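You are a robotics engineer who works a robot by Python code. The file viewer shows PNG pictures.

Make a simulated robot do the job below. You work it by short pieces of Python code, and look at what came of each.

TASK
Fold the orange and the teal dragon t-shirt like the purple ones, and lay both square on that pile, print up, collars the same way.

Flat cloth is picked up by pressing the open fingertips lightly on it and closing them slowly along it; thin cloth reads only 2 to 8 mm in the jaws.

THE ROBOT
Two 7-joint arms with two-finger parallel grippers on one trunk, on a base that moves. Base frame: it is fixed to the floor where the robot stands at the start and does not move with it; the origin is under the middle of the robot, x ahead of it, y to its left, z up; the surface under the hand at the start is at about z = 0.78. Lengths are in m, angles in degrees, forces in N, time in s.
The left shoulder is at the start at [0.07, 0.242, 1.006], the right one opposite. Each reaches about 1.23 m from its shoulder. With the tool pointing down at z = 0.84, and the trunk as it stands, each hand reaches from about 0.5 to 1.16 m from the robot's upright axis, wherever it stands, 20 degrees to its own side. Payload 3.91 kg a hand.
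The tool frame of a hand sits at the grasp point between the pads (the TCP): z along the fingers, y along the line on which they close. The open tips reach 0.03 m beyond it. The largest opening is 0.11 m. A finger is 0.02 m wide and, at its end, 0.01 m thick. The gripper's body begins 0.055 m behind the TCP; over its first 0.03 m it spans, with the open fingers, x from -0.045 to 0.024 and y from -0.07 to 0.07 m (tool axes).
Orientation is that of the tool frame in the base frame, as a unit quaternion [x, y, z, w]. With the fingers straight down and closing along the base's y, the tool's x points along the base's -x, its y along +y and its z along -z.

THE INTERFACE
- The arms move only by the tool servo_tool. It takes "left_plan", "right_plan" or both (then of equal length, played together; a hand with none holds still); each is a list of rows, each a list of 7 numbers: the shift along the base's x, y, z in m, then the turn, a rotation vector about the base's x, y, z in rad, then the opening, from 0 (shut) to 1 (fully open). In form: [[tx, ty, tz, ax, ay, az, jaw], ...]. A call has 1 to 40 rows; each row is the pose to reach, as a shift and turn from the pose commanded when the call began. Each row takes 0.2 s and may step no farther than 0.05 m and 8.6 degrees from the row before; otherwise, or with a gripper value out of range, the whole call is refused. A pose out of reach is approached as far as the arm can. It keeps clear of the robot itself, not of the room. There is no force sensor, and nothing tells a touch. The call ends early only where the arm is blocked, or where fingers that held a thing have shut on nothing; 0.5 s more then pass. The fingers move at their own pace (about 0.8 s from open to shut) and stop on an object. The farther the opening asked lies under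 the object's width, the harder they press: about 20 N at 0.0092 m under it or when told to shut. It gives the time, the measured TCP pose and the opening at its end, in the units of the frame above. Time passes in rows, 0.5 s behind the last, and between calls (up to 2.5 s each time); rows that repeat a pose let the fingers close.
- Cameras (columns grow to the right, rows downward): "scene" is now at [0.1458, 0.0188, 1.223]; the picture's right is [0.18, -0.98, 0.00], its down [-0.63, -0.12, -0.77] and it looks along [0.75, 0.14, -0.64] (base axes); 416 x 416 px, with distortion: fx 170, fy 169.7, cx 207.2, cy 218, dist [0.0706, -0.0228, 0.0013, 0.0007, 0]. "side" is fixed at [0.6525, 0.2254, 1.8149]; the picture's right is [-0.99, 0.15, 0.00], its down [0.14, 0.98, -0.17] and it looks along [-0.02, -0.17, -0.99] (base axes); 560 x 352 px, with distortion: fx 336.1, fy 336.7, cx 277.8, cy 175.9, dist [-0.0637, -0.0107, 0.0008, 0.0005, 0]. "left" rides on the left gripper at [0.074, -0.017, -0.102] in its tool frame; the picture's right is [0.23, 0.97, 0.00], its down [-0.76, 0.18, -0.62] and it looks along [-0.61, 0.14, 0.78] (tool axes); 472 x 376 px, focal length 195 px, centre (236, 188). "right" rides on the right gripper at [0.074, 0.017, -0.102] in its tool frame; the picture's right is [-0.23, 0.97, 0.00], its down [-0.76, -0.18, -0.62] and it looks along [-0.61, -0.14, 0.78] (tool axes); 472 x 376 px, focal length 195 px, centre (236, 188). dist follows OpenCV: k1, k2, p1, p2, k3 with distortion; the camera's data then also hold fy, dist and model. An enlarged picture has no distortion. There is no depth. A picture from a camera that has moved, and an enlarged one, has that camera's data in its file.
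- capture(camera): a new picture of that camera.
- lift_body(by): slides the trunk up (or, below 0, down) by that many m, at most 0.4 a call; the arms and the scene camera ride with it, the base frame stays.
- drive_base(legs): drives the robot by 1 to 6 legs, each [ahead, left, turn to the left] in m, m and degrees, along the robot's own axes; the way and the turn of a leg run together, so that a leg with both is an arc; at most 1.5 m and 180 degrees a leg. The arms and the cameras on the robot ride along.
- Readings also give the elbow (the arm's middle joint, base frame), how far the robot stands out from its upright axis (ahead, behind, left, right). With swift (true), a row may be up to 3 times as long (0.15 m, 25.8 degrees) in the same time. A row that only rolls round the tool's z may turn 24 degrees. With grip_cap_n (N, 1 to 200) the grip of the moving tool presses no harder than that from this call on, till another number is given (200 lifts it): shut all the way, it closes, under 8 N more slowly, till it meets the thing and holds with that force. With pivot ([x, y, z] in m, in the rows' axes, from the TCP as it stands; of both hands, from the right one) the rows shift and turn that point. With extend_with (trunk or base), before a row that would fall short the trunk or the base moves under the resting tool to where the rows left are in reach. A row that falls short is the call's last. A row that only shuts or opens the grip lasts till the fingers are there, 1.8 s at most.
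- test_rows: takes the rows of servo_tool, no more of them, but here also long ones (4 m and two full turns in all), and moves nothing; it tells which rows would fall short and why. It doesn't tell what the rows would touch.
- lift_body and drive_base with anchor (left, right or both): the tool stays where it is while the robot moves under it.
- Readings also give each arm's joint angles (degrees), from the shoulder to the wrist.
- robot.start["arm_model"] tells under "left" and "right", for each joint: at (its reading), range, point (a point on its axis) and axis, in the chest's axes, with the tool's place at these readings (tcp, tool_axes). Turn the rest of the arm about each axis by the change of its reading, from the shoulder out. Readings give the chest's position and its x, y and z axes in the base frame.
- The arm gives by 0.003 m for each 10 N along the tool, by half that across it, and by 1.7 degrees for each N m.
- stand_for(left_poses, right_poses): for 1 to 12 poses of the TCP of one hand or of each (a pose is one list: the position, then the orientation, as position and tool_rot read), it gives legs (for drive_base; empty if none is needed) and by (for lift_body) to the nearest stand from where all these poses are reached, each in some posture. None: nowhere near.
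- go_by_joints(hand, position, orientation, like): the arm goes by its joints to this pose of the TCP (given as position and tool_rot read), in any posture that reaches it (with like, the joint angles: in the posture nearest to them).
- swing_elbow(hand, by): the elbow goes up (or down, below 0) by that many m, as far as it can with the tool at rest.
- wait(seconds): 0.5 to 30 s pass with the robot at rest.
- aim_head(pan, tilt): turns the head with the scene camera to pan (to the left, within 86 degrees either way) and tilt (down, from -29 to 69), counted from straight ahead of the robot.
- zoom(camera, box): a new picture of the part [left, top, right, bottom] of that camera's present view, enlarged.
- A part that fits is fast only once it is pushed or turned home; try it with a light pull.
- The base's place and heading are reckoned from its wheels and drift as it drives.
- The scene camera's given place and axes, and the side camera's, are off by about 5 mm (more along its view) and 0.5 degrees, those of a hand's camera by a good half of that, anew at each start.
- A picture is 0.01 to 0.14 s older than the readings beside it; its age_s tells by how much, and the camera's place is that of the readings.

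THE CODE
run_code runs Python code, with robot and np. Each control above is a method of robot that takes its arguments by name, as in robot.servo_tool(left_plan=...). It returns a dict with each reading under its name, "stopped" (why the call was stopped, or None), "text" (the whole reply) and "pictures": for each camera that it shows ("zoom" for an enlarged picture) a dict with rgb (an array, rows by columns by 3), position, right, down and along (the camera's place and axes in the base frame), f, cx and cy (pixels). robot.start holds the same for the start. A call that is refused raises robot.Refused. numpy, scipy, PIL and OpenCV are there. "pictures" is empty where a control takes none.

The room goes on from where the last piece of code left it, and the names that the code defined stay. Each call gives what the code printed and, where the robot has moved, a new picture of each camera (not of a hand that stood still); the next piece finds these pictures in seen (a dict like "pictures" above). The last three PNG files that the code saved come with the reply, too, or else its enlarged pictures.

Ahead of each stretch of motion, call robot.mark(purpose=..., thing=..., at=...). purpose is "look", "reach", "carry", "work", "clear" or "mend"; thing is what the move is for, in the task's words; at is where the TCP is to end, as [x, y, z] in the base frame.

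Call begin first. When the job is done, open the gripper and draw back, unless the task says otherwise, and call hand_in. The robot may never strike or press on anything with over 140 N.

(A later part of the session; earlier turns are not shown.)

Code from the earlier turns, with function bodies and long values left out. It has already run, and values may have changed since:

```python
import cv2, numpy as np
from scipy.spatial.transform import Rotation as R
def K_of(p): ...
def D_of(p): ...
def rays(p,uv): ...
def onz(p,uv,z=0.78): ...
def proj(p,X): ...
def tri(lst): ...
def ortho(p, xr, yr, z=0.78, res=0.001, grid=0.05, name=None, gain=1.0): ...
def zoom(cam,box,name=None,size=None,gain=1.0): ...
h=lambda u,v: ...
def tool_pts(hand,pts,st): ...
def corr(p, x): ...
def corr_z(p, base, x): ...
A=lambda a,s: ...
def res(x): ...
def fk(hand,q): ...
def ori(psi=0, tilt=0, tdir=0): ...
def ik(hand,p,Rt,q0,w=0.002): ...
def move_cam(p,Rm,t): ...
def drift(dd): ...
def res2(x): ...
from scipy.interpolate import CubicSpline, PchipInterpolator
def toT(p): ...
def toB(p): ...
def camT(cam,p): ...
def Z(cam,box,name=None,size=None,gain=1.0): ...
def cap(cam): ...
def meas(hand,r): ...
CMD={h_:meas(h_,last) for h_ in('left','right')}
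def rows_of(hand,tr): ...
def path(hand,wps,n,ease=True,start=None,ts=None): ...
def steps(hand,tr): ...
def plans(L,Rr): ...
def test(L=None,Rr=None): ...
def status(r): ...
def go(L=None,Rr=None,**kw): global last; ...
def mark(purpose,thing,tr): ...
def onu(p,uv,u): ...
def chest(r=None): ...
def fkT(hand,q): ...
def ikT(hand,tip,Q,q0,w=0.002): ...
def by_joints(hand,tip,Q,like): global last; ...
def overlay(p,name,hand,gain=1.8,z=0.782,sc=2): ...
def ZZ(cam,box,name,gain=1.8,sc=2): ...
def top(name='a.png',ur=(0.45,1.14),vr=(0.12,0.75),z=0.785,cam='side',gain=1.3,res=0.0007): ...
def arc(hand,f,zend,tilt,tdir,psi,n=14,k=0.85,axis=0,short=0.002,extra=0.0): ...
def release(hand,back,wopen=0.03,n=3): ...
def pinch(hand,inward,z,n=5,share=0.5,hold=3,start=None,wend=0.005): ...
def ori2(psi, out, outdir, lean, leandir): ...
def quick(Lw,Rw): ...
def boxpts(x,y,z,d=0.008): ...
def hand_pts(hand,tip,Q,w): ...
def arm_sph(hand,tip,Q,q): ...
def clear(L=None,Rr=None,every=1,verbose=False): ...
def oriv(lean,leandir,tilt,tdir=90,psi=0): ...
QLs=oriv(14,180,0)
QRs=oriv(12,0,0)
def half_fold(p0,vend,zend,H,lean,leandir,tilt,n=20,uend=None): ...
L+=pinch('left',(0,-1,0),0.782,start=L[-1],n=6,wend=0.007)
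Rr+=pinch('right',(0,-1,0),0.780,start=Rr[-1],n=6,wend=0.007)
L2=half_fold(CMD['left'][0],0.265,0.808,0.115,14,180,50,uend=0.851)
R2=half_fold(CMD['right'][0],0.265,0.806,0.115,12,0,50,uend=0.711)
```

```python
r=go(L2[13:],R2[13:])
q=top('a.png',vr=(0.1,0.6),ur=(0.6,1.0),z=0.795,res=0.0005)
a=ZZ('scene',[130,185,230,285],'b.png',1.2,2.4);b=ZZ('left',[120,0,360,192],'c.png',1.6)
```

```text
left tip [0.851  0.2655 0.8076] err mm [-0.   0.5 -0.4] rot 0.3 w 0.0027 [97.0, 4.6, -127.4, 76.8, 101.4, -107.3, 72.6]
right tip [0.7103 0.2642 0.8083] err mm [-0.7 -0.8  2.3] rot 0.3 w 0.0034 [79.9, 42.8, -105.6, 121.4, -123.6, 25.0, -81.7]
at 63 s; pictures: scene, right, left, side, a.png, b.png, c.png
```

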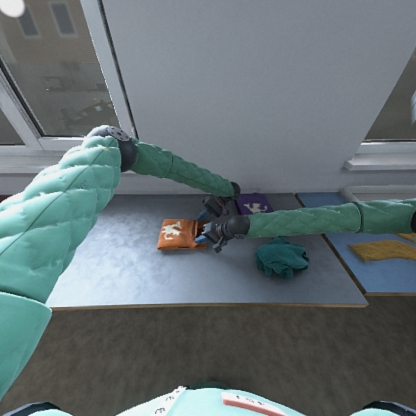

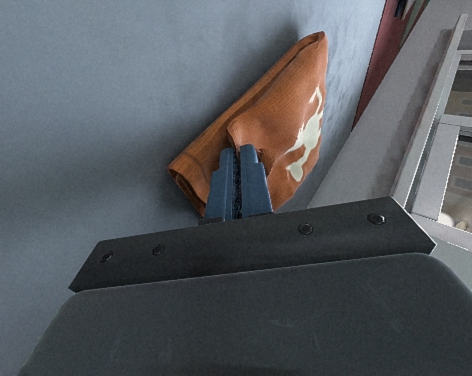

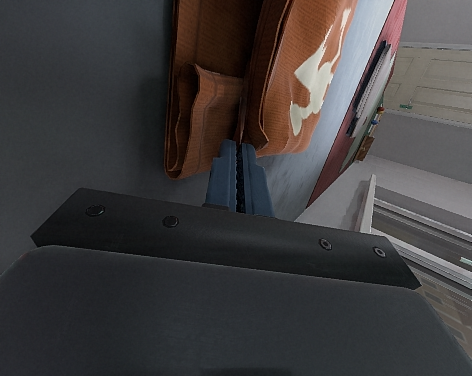

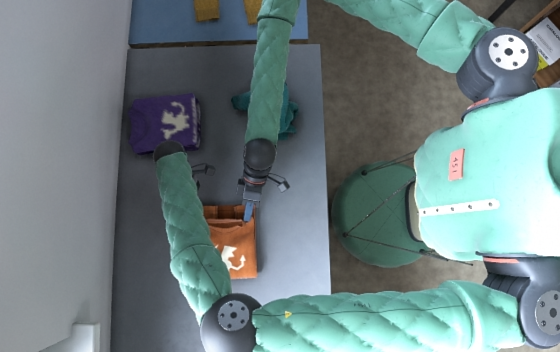

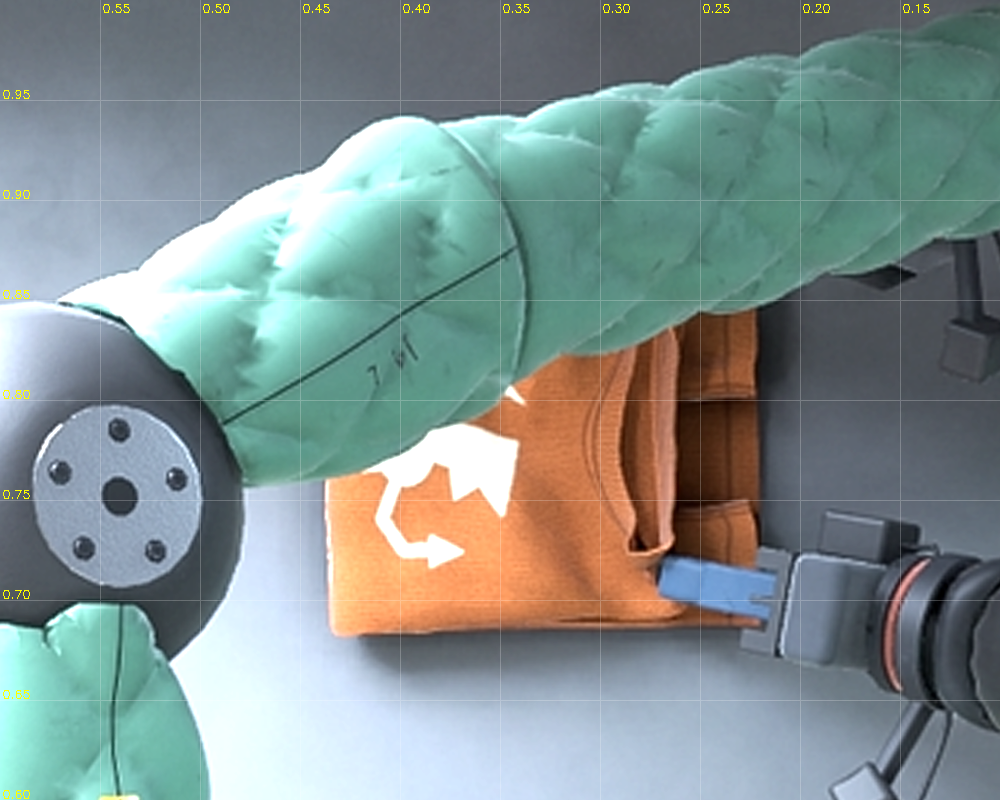

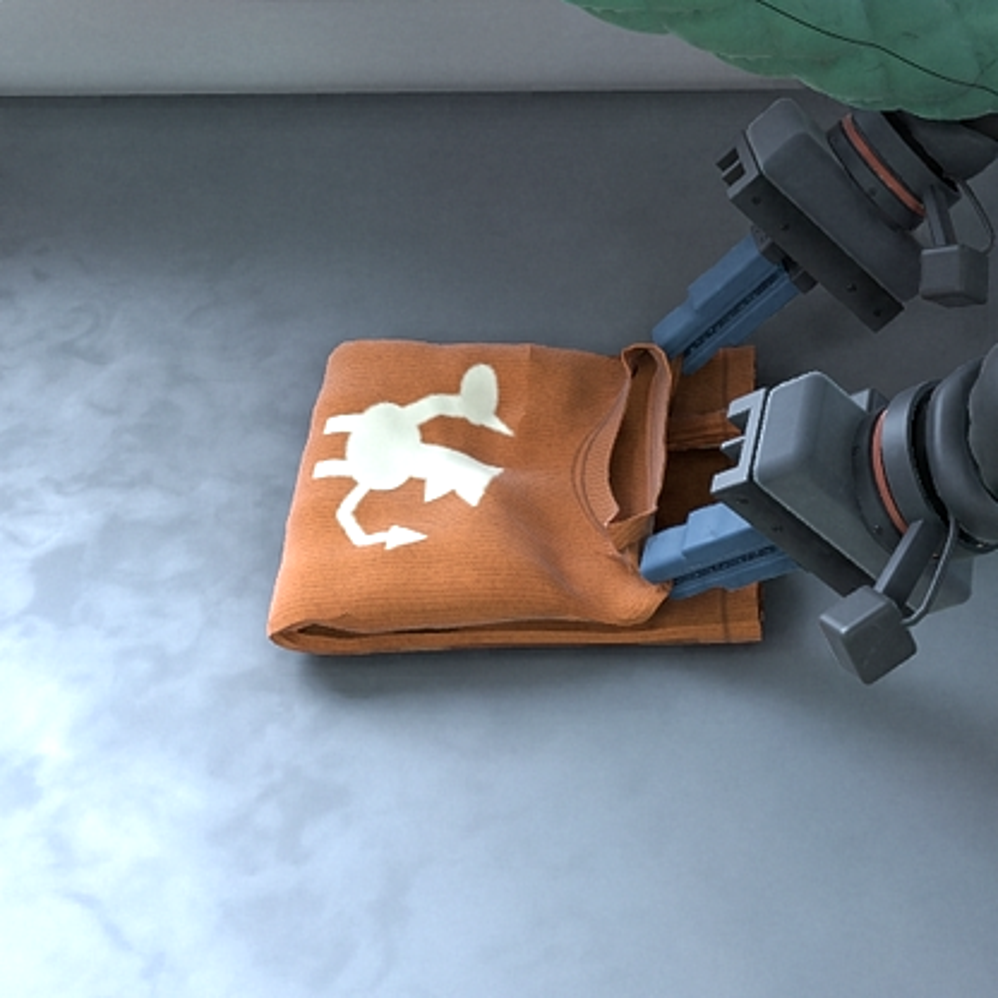

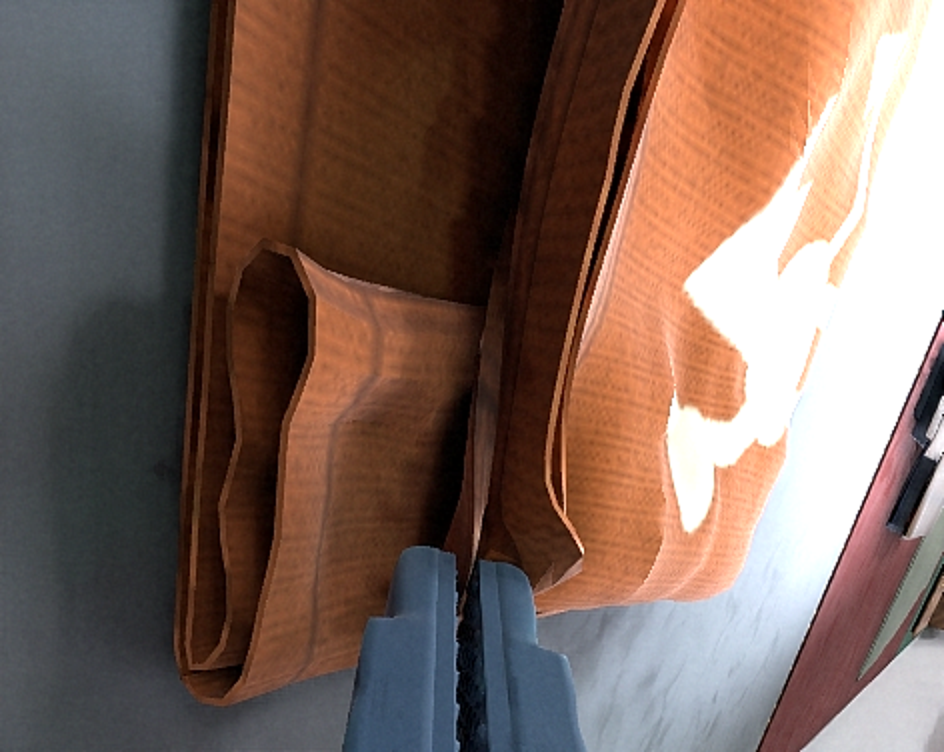

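```python
pL,QL,_=CMD['left'];pR,QR,_=CMD['right']
L=[(pL+[0,-0.004,0.001],QL,0.0),(pL+[0,-0.005,0.003],QL,0.016),(pL+[0,-0.007,0.006],QL,0.018)]
Rr=[(pR+[0,-0.004,0.001],QR,0.0),(pR+[0,-0.005,0.003],QR,0.016),(pR+[0,-0.007,0.006],QR,0.018)]
L+=path('left',[(pL+[0.004,-0.04,0.006],oriv(14,180,48),0.018),(pL+[0.025,-0.065,0.05],oriv(14,180,28,psi=-10),0.03)],7,start=L[-1])
Rr+=path('right',[(pR+[-0.004,-0.04,0.006],oriv(12,0,48),0.018),(pR+[-0.025,-0.065,0.05],oriv(12,0,28,psi=-10),0.03)],7,start=Rr[-1])
clear(L,Rr,2)
t=robot.test_rows(**plans(L,Rr))['text'];print(t,steps('left',L))
if 'fall short' not in t:
    mark('clear','orange t-shirt, shoulder corners',L); r=go(L,Rr)
    q=top('a.png',vr=(0.1,0.6),ur=(0.6,1.0),z=0.795,res=0.0005)
    a=ZZ('scene',[130,185,230,285],'b.png',1.2,2.4);q=top('c.png',vr=(0.1,0.6),ur=(0.6,1.0),z=0.795,res=0.0005,cam='scene')
```

```text
gap (np.float64(0.053), 2, 'hand-hand') body over table 0.023 wall 0.148 sill 0.303 ik err 0.000 q end [  97.    8. -116.   75.  105.  -99.   56.] [  93.   43. -110.  127. -113.   47.  -75.]
every row is in reach (np.float64(0.0204), np.float64(5.8))
left tip [0.8759 0.2004 0.8583] err mm [-0.1  0.4  0.3] rot 0.5 w 0.0296 [98.2, 8.3, -116.3, 76.6, 104.7, -98.7, 57.3]
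right tip [0.6845 0.1992 0.8587] err mm [-1.5 -0.8  2.7] rot 0.3 w 0.0309 [94.2, 43.7, -110.1, 128.7, -112.6, 46.6, -74.6]
at 66 s; pictures: scene, right, left, side, a.png, b.png, c.png
```

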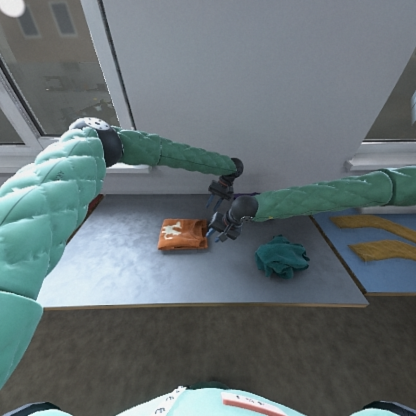

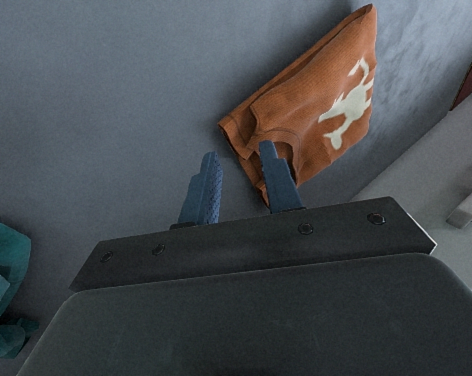

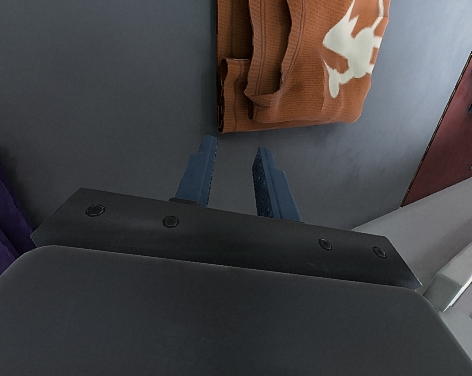

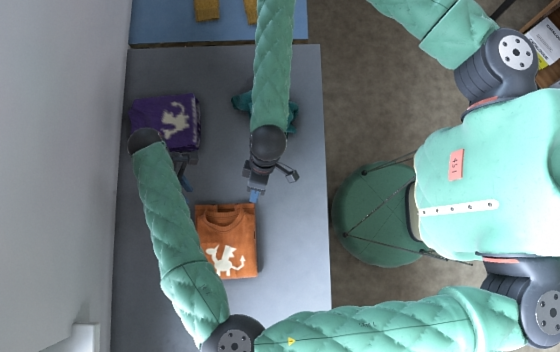

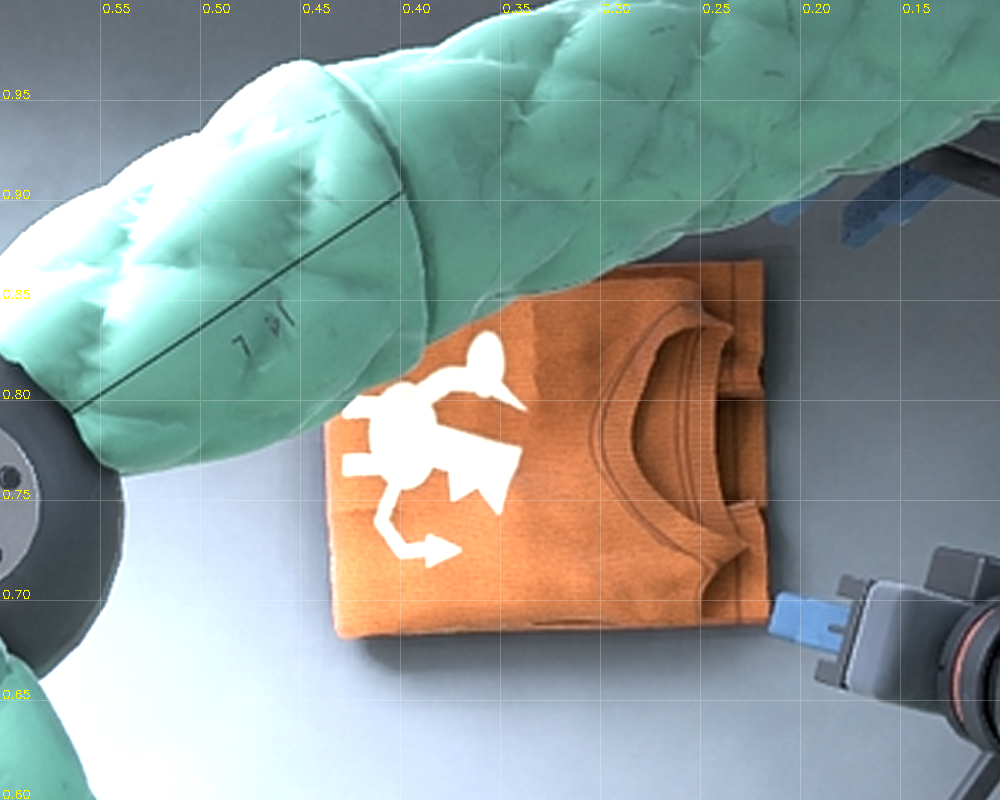

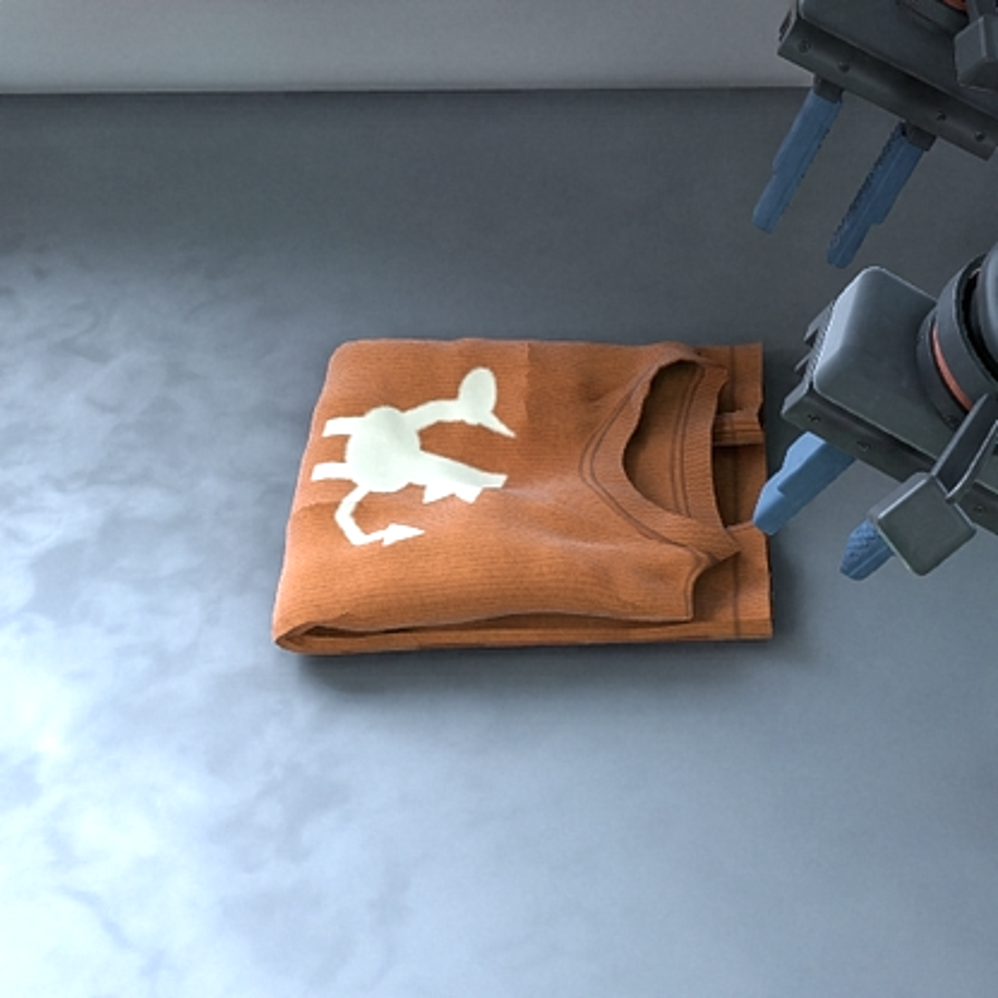

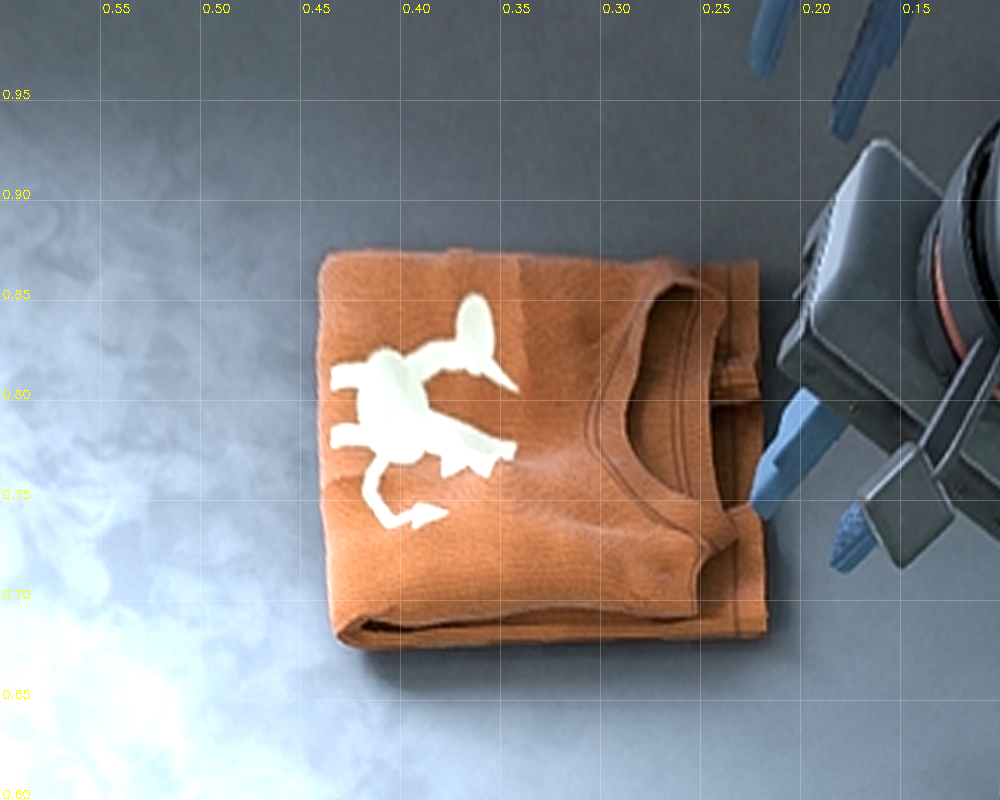

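```python
QLp=ori2(-90,11,180,0,-90);QRp=ori2(-90,11,0,0,-90)
L=path('left',[((0.875,0.25,0.86),ori2(-55,12,180,0,0),0.042),((0.852,0.29,0.825),QLp,0.042)],14)
Rr=path('right',[((0.68,0.25,0.86),ori2(-55,12,0,0,0),0.042),((0.703,0.29,0.823),QRp,0.042)],14)
clear(L,Rr,2)
clear([((0.834,0.29,0.784),QLp,0.008)],[((0.72,0.29,0.784),QRp,0.008)])
t=robot.test_rows(**plans(L,Rr))['text'];print(t,steps('left',L),steps('right',Rr))
if 'fall short' not in t:
    mark('reach','folded orange t-shirt, side edges',L); r=go(L,Rr)
    overlay(Z('left',[130,50,350,226]),'b.png','left',1.5,z=0.786);overlay(Z('right',[130,50,350,226]),'c.png','right',1.3,z=0.786)
```

```text
gap (np.float64(0.062), 13, 'hand-hand') body over table 0.097 wall 0.151 sill 0.220 ik err 0.000 q end [  90.   30. -105.   92.  100.  -81.  -31.] [  90.   21. -105.  115. -108.   78.    7.]
gap (np.float64(0.027), 0, 'hand-hand') body over table 0.064 wall 0.201 sill 0.222 ik err 0.000 q end [  89.   30. -108.   93.   98.  -77.  -29.] [  88.   21. -107.  112. -110.   75.    5.]
every row is in reach (np.float64(0.0117), np.float64(8.9)) (np.float64(0.011), np.float64(7.9))
Traceback (most recent call last):
  File "code38", line 9, in <module>
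    mark('reach','folded orange t-shirt, side edges',L); r=go(L,Rr)
                                                           ~~^^^^^^
  File "code16", line 57, in go
    r=robot.servo_tool(**plans(L,Rr),**kw); last=r
Refused: row 7 steps farther than a row can; nothing moved
at 66 s; pictures: scene, side
```

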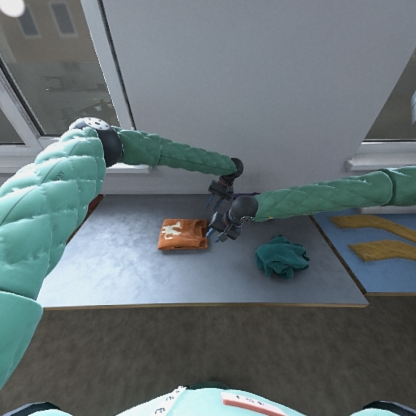

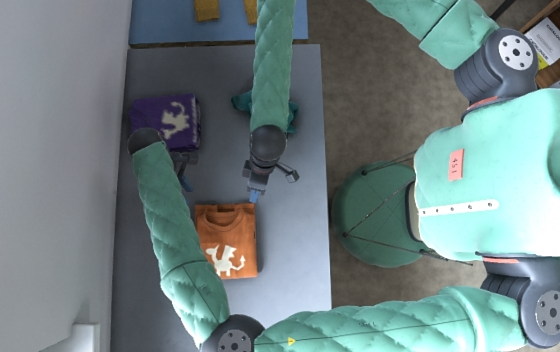

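```python
L=path('left',[((0.875,0.25,0.86),ori2(-55,12,180,0,0),0.042),((0.852,0.29,0.825),QLp,0.042)],15)
Rr=path('right',[((0.68,0.25,0.86),ori2(-55,12,0,0,0),0.042),((0.703,0.29,0.823),QRp,0.042)],15)
mark('reach','folded orange t-shirt, side edges',L); r=go(L,Rr)
overlay(Z('left',[130,50,350,226]),'b.png','left',1.5,z=0.786);overlay(Z('right',[130,50,350,226]),'c.png','right',1.3,z=0.786)
```

```text
left tip [0.8524 0.2896 0.8251] err mm [ 0.4 -0.4  0.1] rot 0.1 w 0.0405 [91.0, 30.3, -104.7, 92.7, 99.5, -81.0, -29.7]
right tip [0.7022 0.2892 0.8255] err mm [-0.8 -0.8  2.5] rot 0.2 w 0.0411 [89.5, 22.2, -104.0, 116.4, -108.7, 78.8, 7.2]
at 70 s; pictures: scene, right, left, side, b.png, c.png
```

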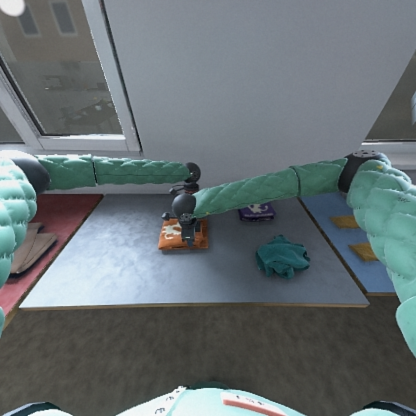

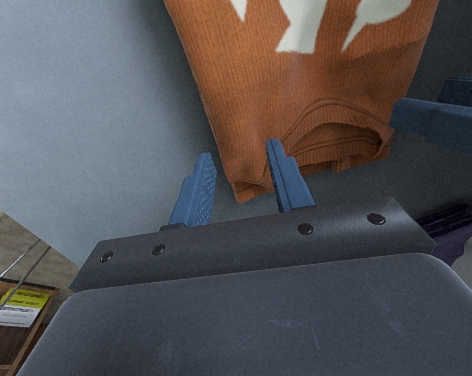

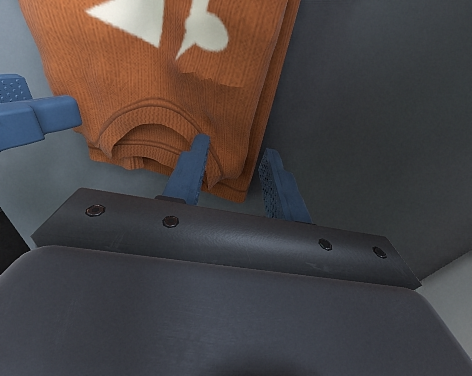

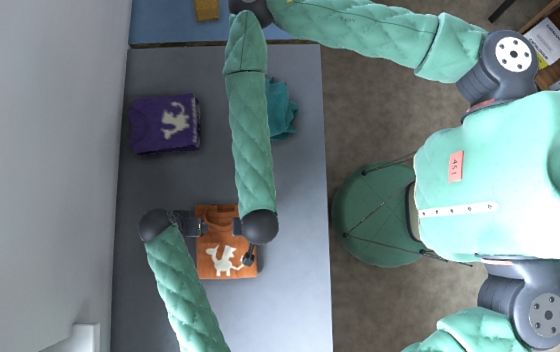

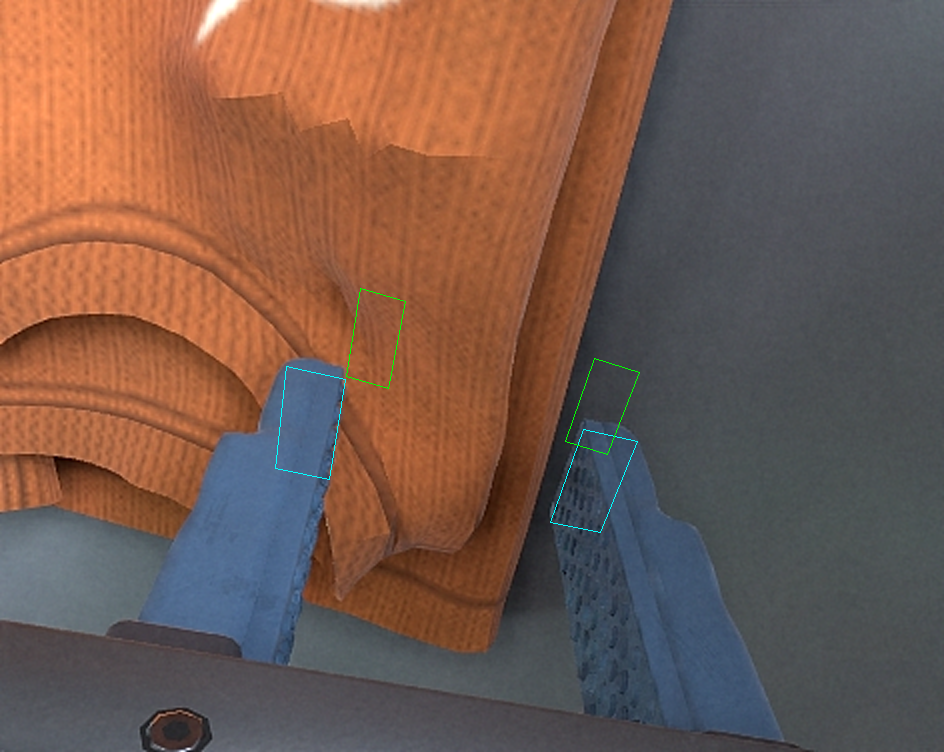

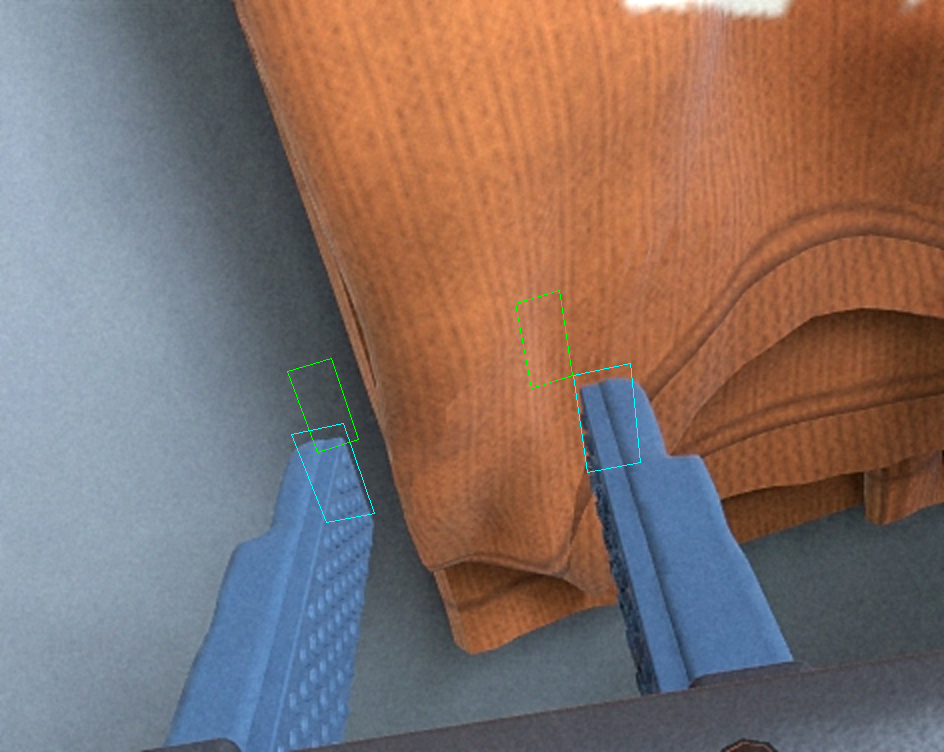

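```python
def pinch2(start,inward,z0,z1,n=6,share=0.5,hold=3,wend=0.008):
    p,Q,w=start; d=np.array(inward,float); out=[]
    ws=list(np.linspace(w,0.016,n)[1:])+[0.0]*(hold+1)
    for wi,wj in zip(ws,[w]+ws):
        f=(w-max(wi,wend))/(w-wend); q=np.array(p)+d*(w-max(wi,wend))*share; q[2]=z0+(z1-z0)*f; out.append((q,Q,wj))
    return out
L=path('left',[((0.851,0.29,0.7858),QLp,0.042)],5);Rr=path('right',[((0.7045,0.29,0.7835),QRp,0.042)],5)
L+=pinch2(L[-1],(-1,0,0),0.7858,0.783,share=0.45);Rr+=pinch2(Rr[-1],(1,0,0),0.7835,0.7808,share=0.45)
r=go(L[:5],Rr[:5])
r=go(L[5:],Rr[5:])
a=ZZ('left',[110,30,370,238],'b.png',1.5);b=ZZ('right',[110,30,370,238],'c.png',1.3)
```

```text
left tip [0.8515 0.2901 0.7867] err mm [0.5 0.1 0.9] rot 0.1 w 0.0405 [88.3, 29.8, -105.4, 91.5, 97.4, -79.0, -30.0]
right tip [0.7037 0.2889 0.7862] err mm [-0.8 -1.1  2.7] rot 0.2 w 0.0411 [86.9, 21.7, -106.1, 114.9, -112.1, 77.0, 7.4]
left tip [0.8355 0.2896 0.787 ] err mm [-0.2 -0.4  4. ] rot 0.3 w 0.0075 [88.1, 30.7, -105.2, 93.7, 97.0, -78.9, -28.5]
right tip [0.7198 0.2891 0.7864] err mm [-0.  -0.9  5.6] rot 0.5 w 0.0082 [87.0, 21.7, -105.9, 113.0, -111.8, 76.6, 6.0]
at 74 s; pictures: scene, right, left, side, b.png, c.png
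```

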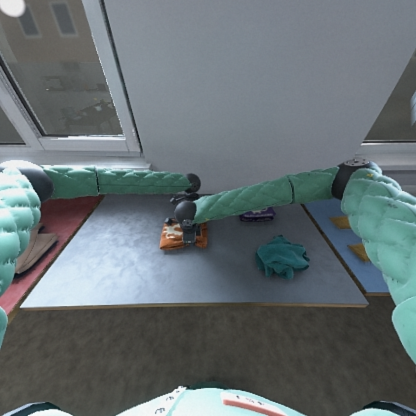

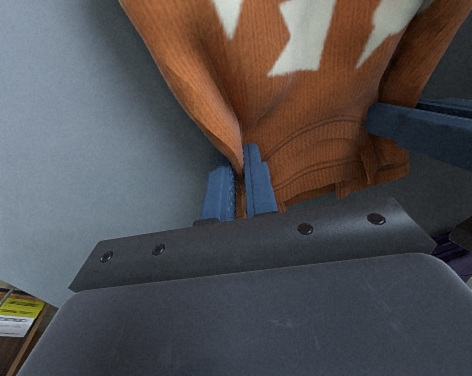

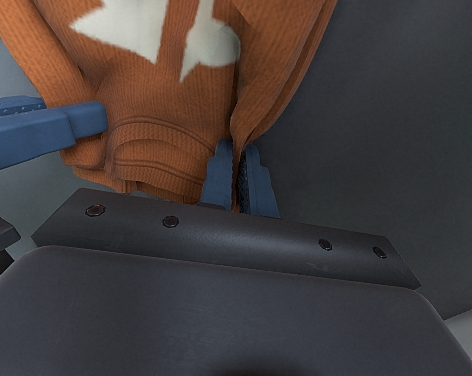

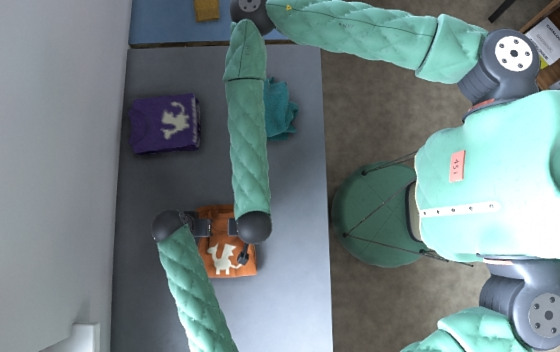

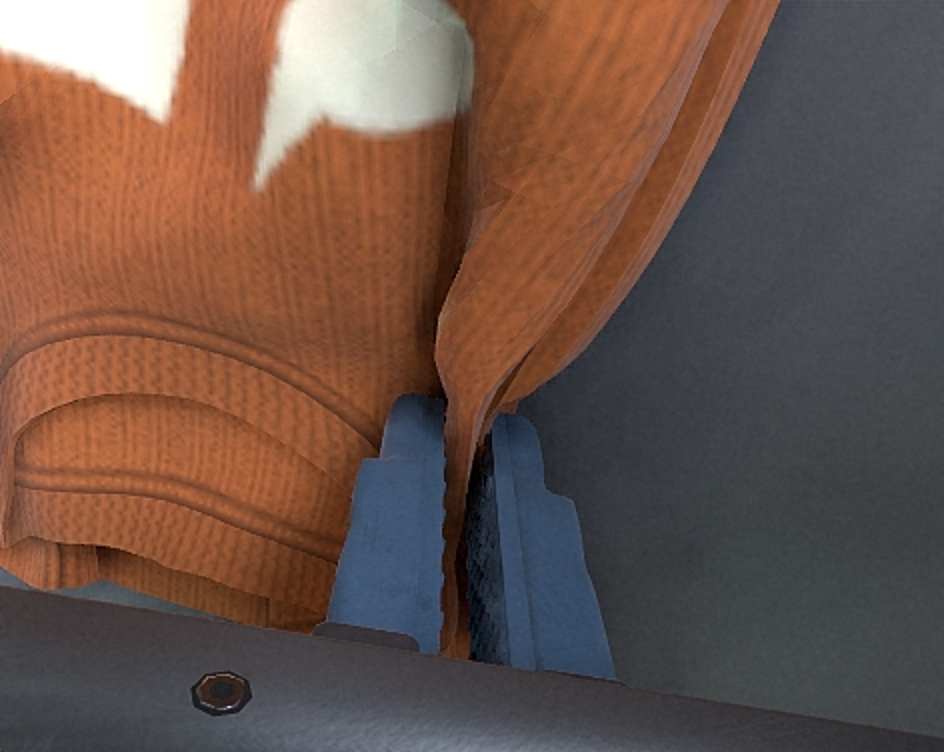

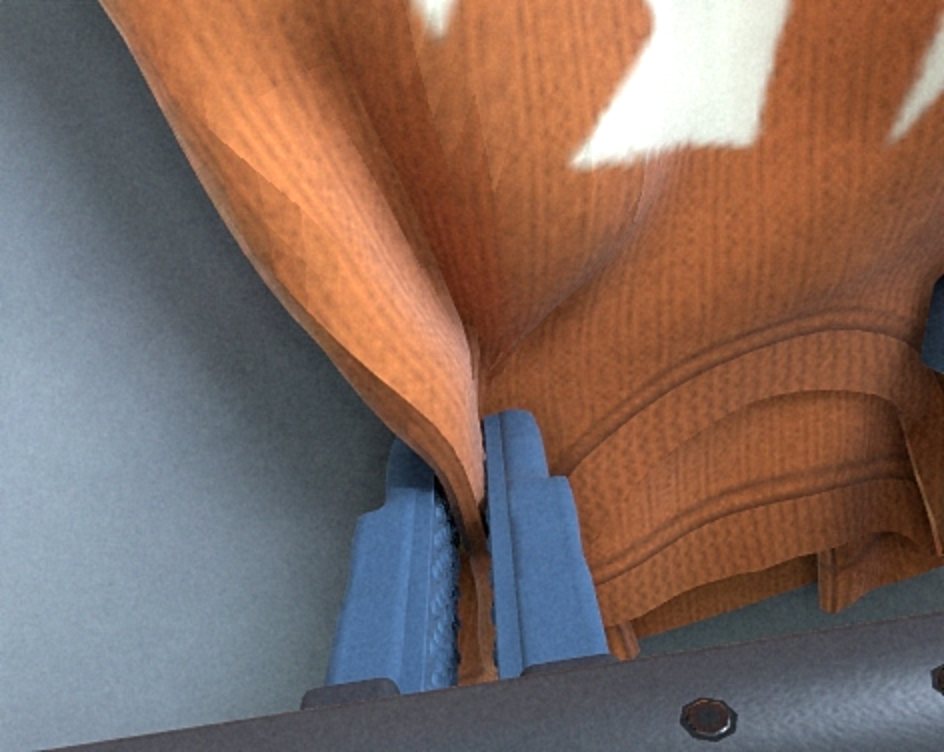

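```python
def pair(c,phi,d,tau,lean,w=0.0):
    Rz=R.from_euler('z',phi,degrees=True); c=np.array(c,float)
    return ((c+Rz.apply([0,d/2,0]),Rz*ori2(0,tau,-90,lean,0),w),(c-Rz.apply([0,d/2,0]),Rz*ori2(0,tau,90,lean,0),w))
def pairpath(keys,n,ease=True,ts=None):
    Kk=np.array([np.r_[k[0],k[1:]] for k in keys],float)
    if ts is None:
        dl=np.maximum(np.linalg.norm(np.diff(Kk[:,:3],axis=0),axis=1)/0.04,np.abs(np.diff(Kk[:,[3,5,6]],axis=0)).max(1)/8)+1e-3; t=np.r_[0,np.cumsum(dl)]/dl.sum()
    else: t=np.r_[0,ts]/ts[-1]
    s=np.arange(1,n+1)/n
    if ease: s=s-0.5*np.sin(2*np.pi*s)/(2*np.pi)
    t[-1]=1; V=PchipInterpolator(t,Kk)(np.clip(s,0,1)); out=[pair(v[:3],*v[3:]) for v in V]
    return [o[0] for o in out],[o[1] for o in out]
print(CMD['left'][0],CMD['right'][0],np.degrees((pair((0,0,0),-90,0.1,11,0)[0][1]*QLp.inv()).magnitude()))
K0=((0.7778,0.29,0.783),-90,0.116,11,0)
K1=((0.785,0.295,0.85),-88,0.117,14,5)
K2=((0.80,0.27,0.94),-75,0.118,16,10)
L,Rr=pairpath([K0,K1,K2],10)
clear(L,Rr,3);print(steps('left',L),steps('right',Rr))
mark('carry','folded orange t-shirt to the purple pile',L); r=go(L,Rr)
a=ZZ('scene',[140,150,260,270],'a.png',1.3,2.4);b=ZZ('side',[150,160,310,300],'b.png',1.3)
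```

```text
[0.8357 0.29   0.783 ] [0.7198 0.29   0.7808] 4.07387340367487e-15
gap (np.float64(0.03), 0, 'hand-hand') body over table 0.071 wall 0.172 sill 0.213 ik err 0.000 q end [ 93.  35. -97.  93. 111. -80. -19.] [  99.   24. -103.  116. -104.   85.  -10.]
(np.float64(0.0233), np.float64(3.5)) (np.float64(0.0237), np.float64(3.0))
left tip [0.8574 0.2851 0.9403] err mm [ 0.4 -0.1  0.3] rot 0.2 w 0.0065 [94.0, 35.5, -97.4, 94.3, 110.8, -79.5, -17.6]
right tip [0.7425 0.254  0.9417] err mm [-0.5 -0.7  1.7] rot 0.2 w 0.0071 [100.0, 24.1, -102.6, 117.5, -104.1, 85.1, -9.0]
at 77 s; pictures: scene, right, left, side, a.png, b.png
```

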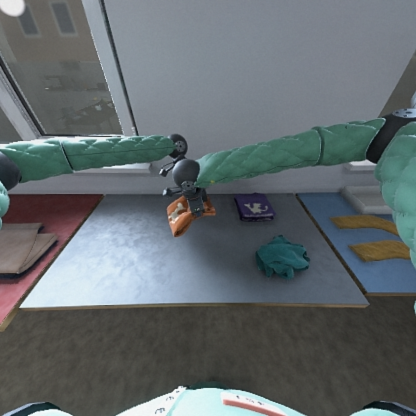

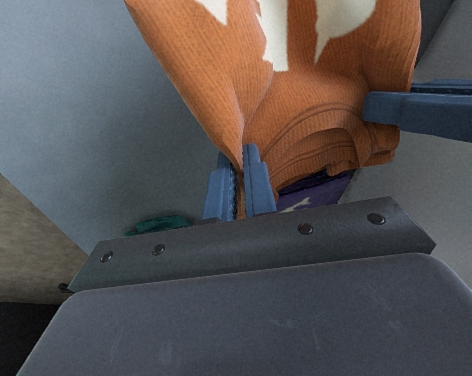

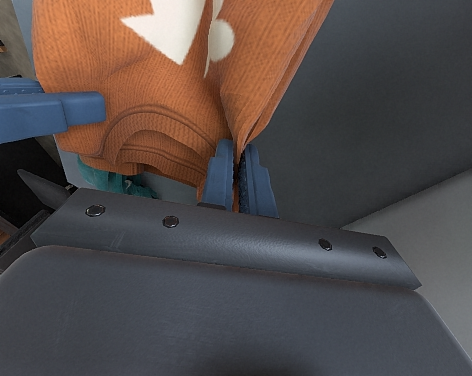

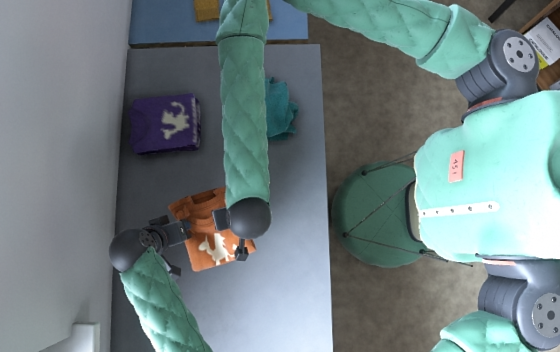

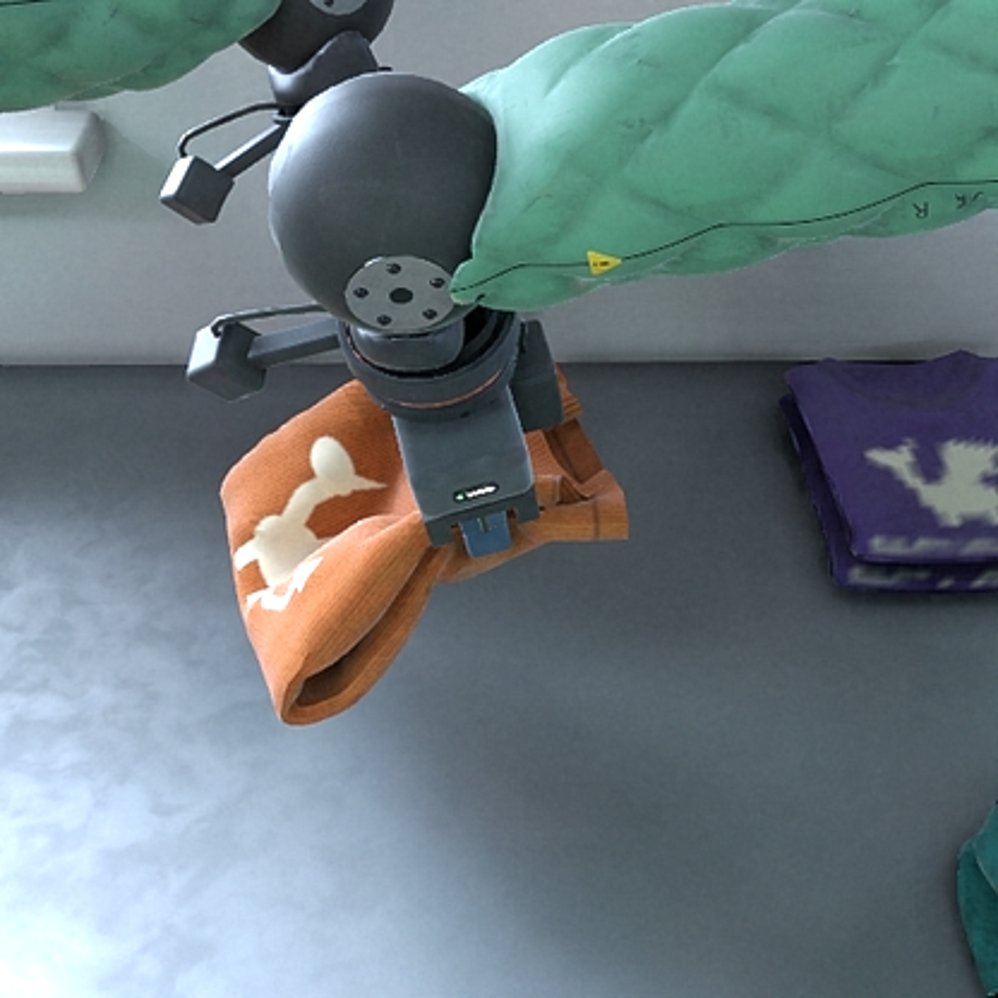

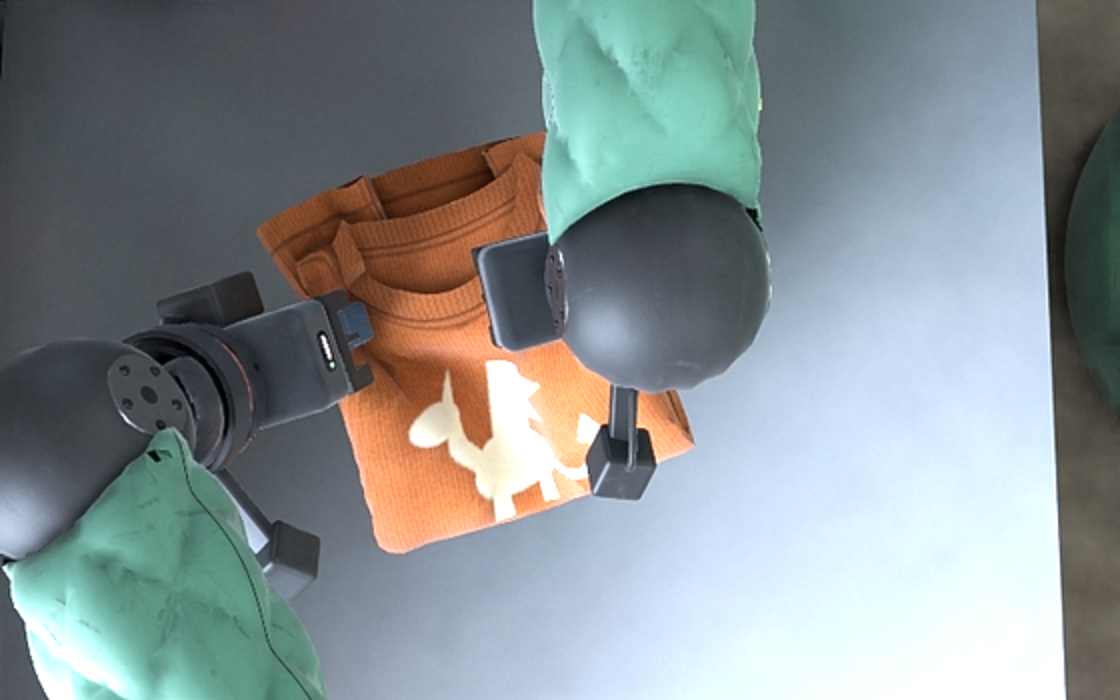

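```python
for n,s_,d_ in [('fold near',(288,720),(694,445)),('fold far',(222,490),(390,550))]:
    X,e=tri([(a,A(s_,2.4)),(b,A(d_,2))]); print(n,X,e, R.from_euler('z',75,degrees=True).apply(X-K2[0]))
q=top('a.png',vr=(-0.2,0.12),ur=(0.82,1.14),z=0.812,res=0.0004,gain=2.2)
q=top('b.png',vr=(-0.2,0.12),ur=(0.82,1.14),z=0.812,res=0.0004,gain=2.2,cam='scene')
```

```text
fold near [0.679  0.3512 0.8766] [array([-1.2582,  0.206 ]), array([-0.3165, -1.2865])] [-0.1098 -0.0958 -0.0634]
fold far [0.843  0.4064 0.8856] [array([ 1.053 , -0.1455]), array([0.2921, 1.2823])] [-0.1206  0.0769 -0.0544]
at 77 s; pictures: a.png, b.png
```

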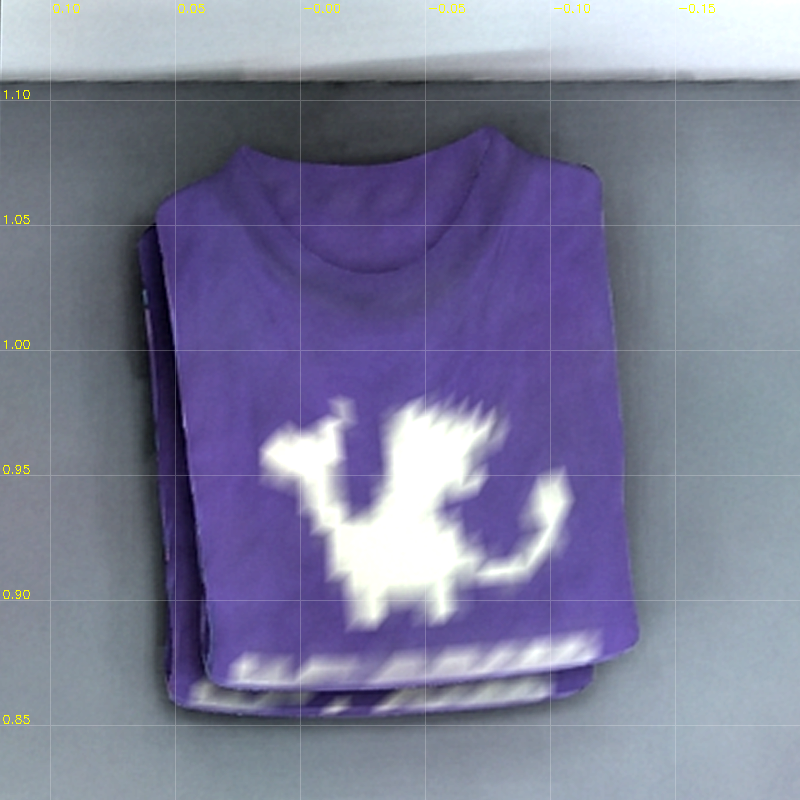

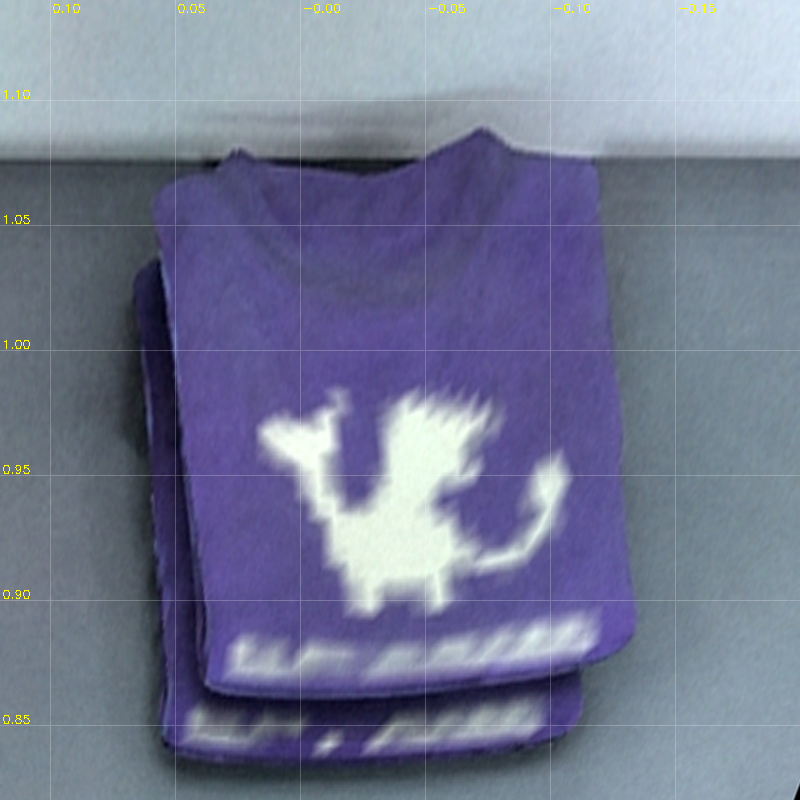

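```python
K3=((0.885,0.10,0.95),-35,0.118,16,6)
K4=((0.99,-0.036,0.918),2.5,0.118,16,3)
L,Rr=pairpath([K2,K3,K4],17)
clear(L,Rr,3);print(steps('left',L),steps('right',Rr))
t=robot.test_rows(**plans(L,Rr))['text'];print(t)
if 'fall short' not in t:
    mark('carry','folded orange t-shirt to the purple pile',L); r=go(L,Rr)
    a=ZZ('scene',[210,150,300,240],'a.png',1.8,2.4);b=ZZ('side',[105,75,245,175],'b.png',1.8)
```

```text
gap (np.float64(0.043), 0, 'hand-hand') body over table 0.190 wall 0.089 sill 0.225 ik err 0.000 q end [  95.    7. -104.   67.  106.  -64.   60.] [  90.   46.  -95.   79.  -76.   74. -152.]
(np.float64(0.0247), np.float64(6.7)) (np.float64(0.0394), np.float64(7.0))
every row is in reach
left tip [0.988  0.0224 0.9176] err mm [ 0.6 -0.6 -0.4] rot 0.3 w 0.0065 [96.0, 7.6, -104.3, 68.9, 105.1, -63.5, 61.0]
right tip [ 0.9924 -0.0973  0.9195] err mm [-0.2 -2.4  1.5] rot 0.2 w 0.0068 [92.6, 47.0, -97.7, 80.8, -75.3, 73.5, -150.9]
at 82 s; pictures: scene, right, left, side, a.png, b.png
```

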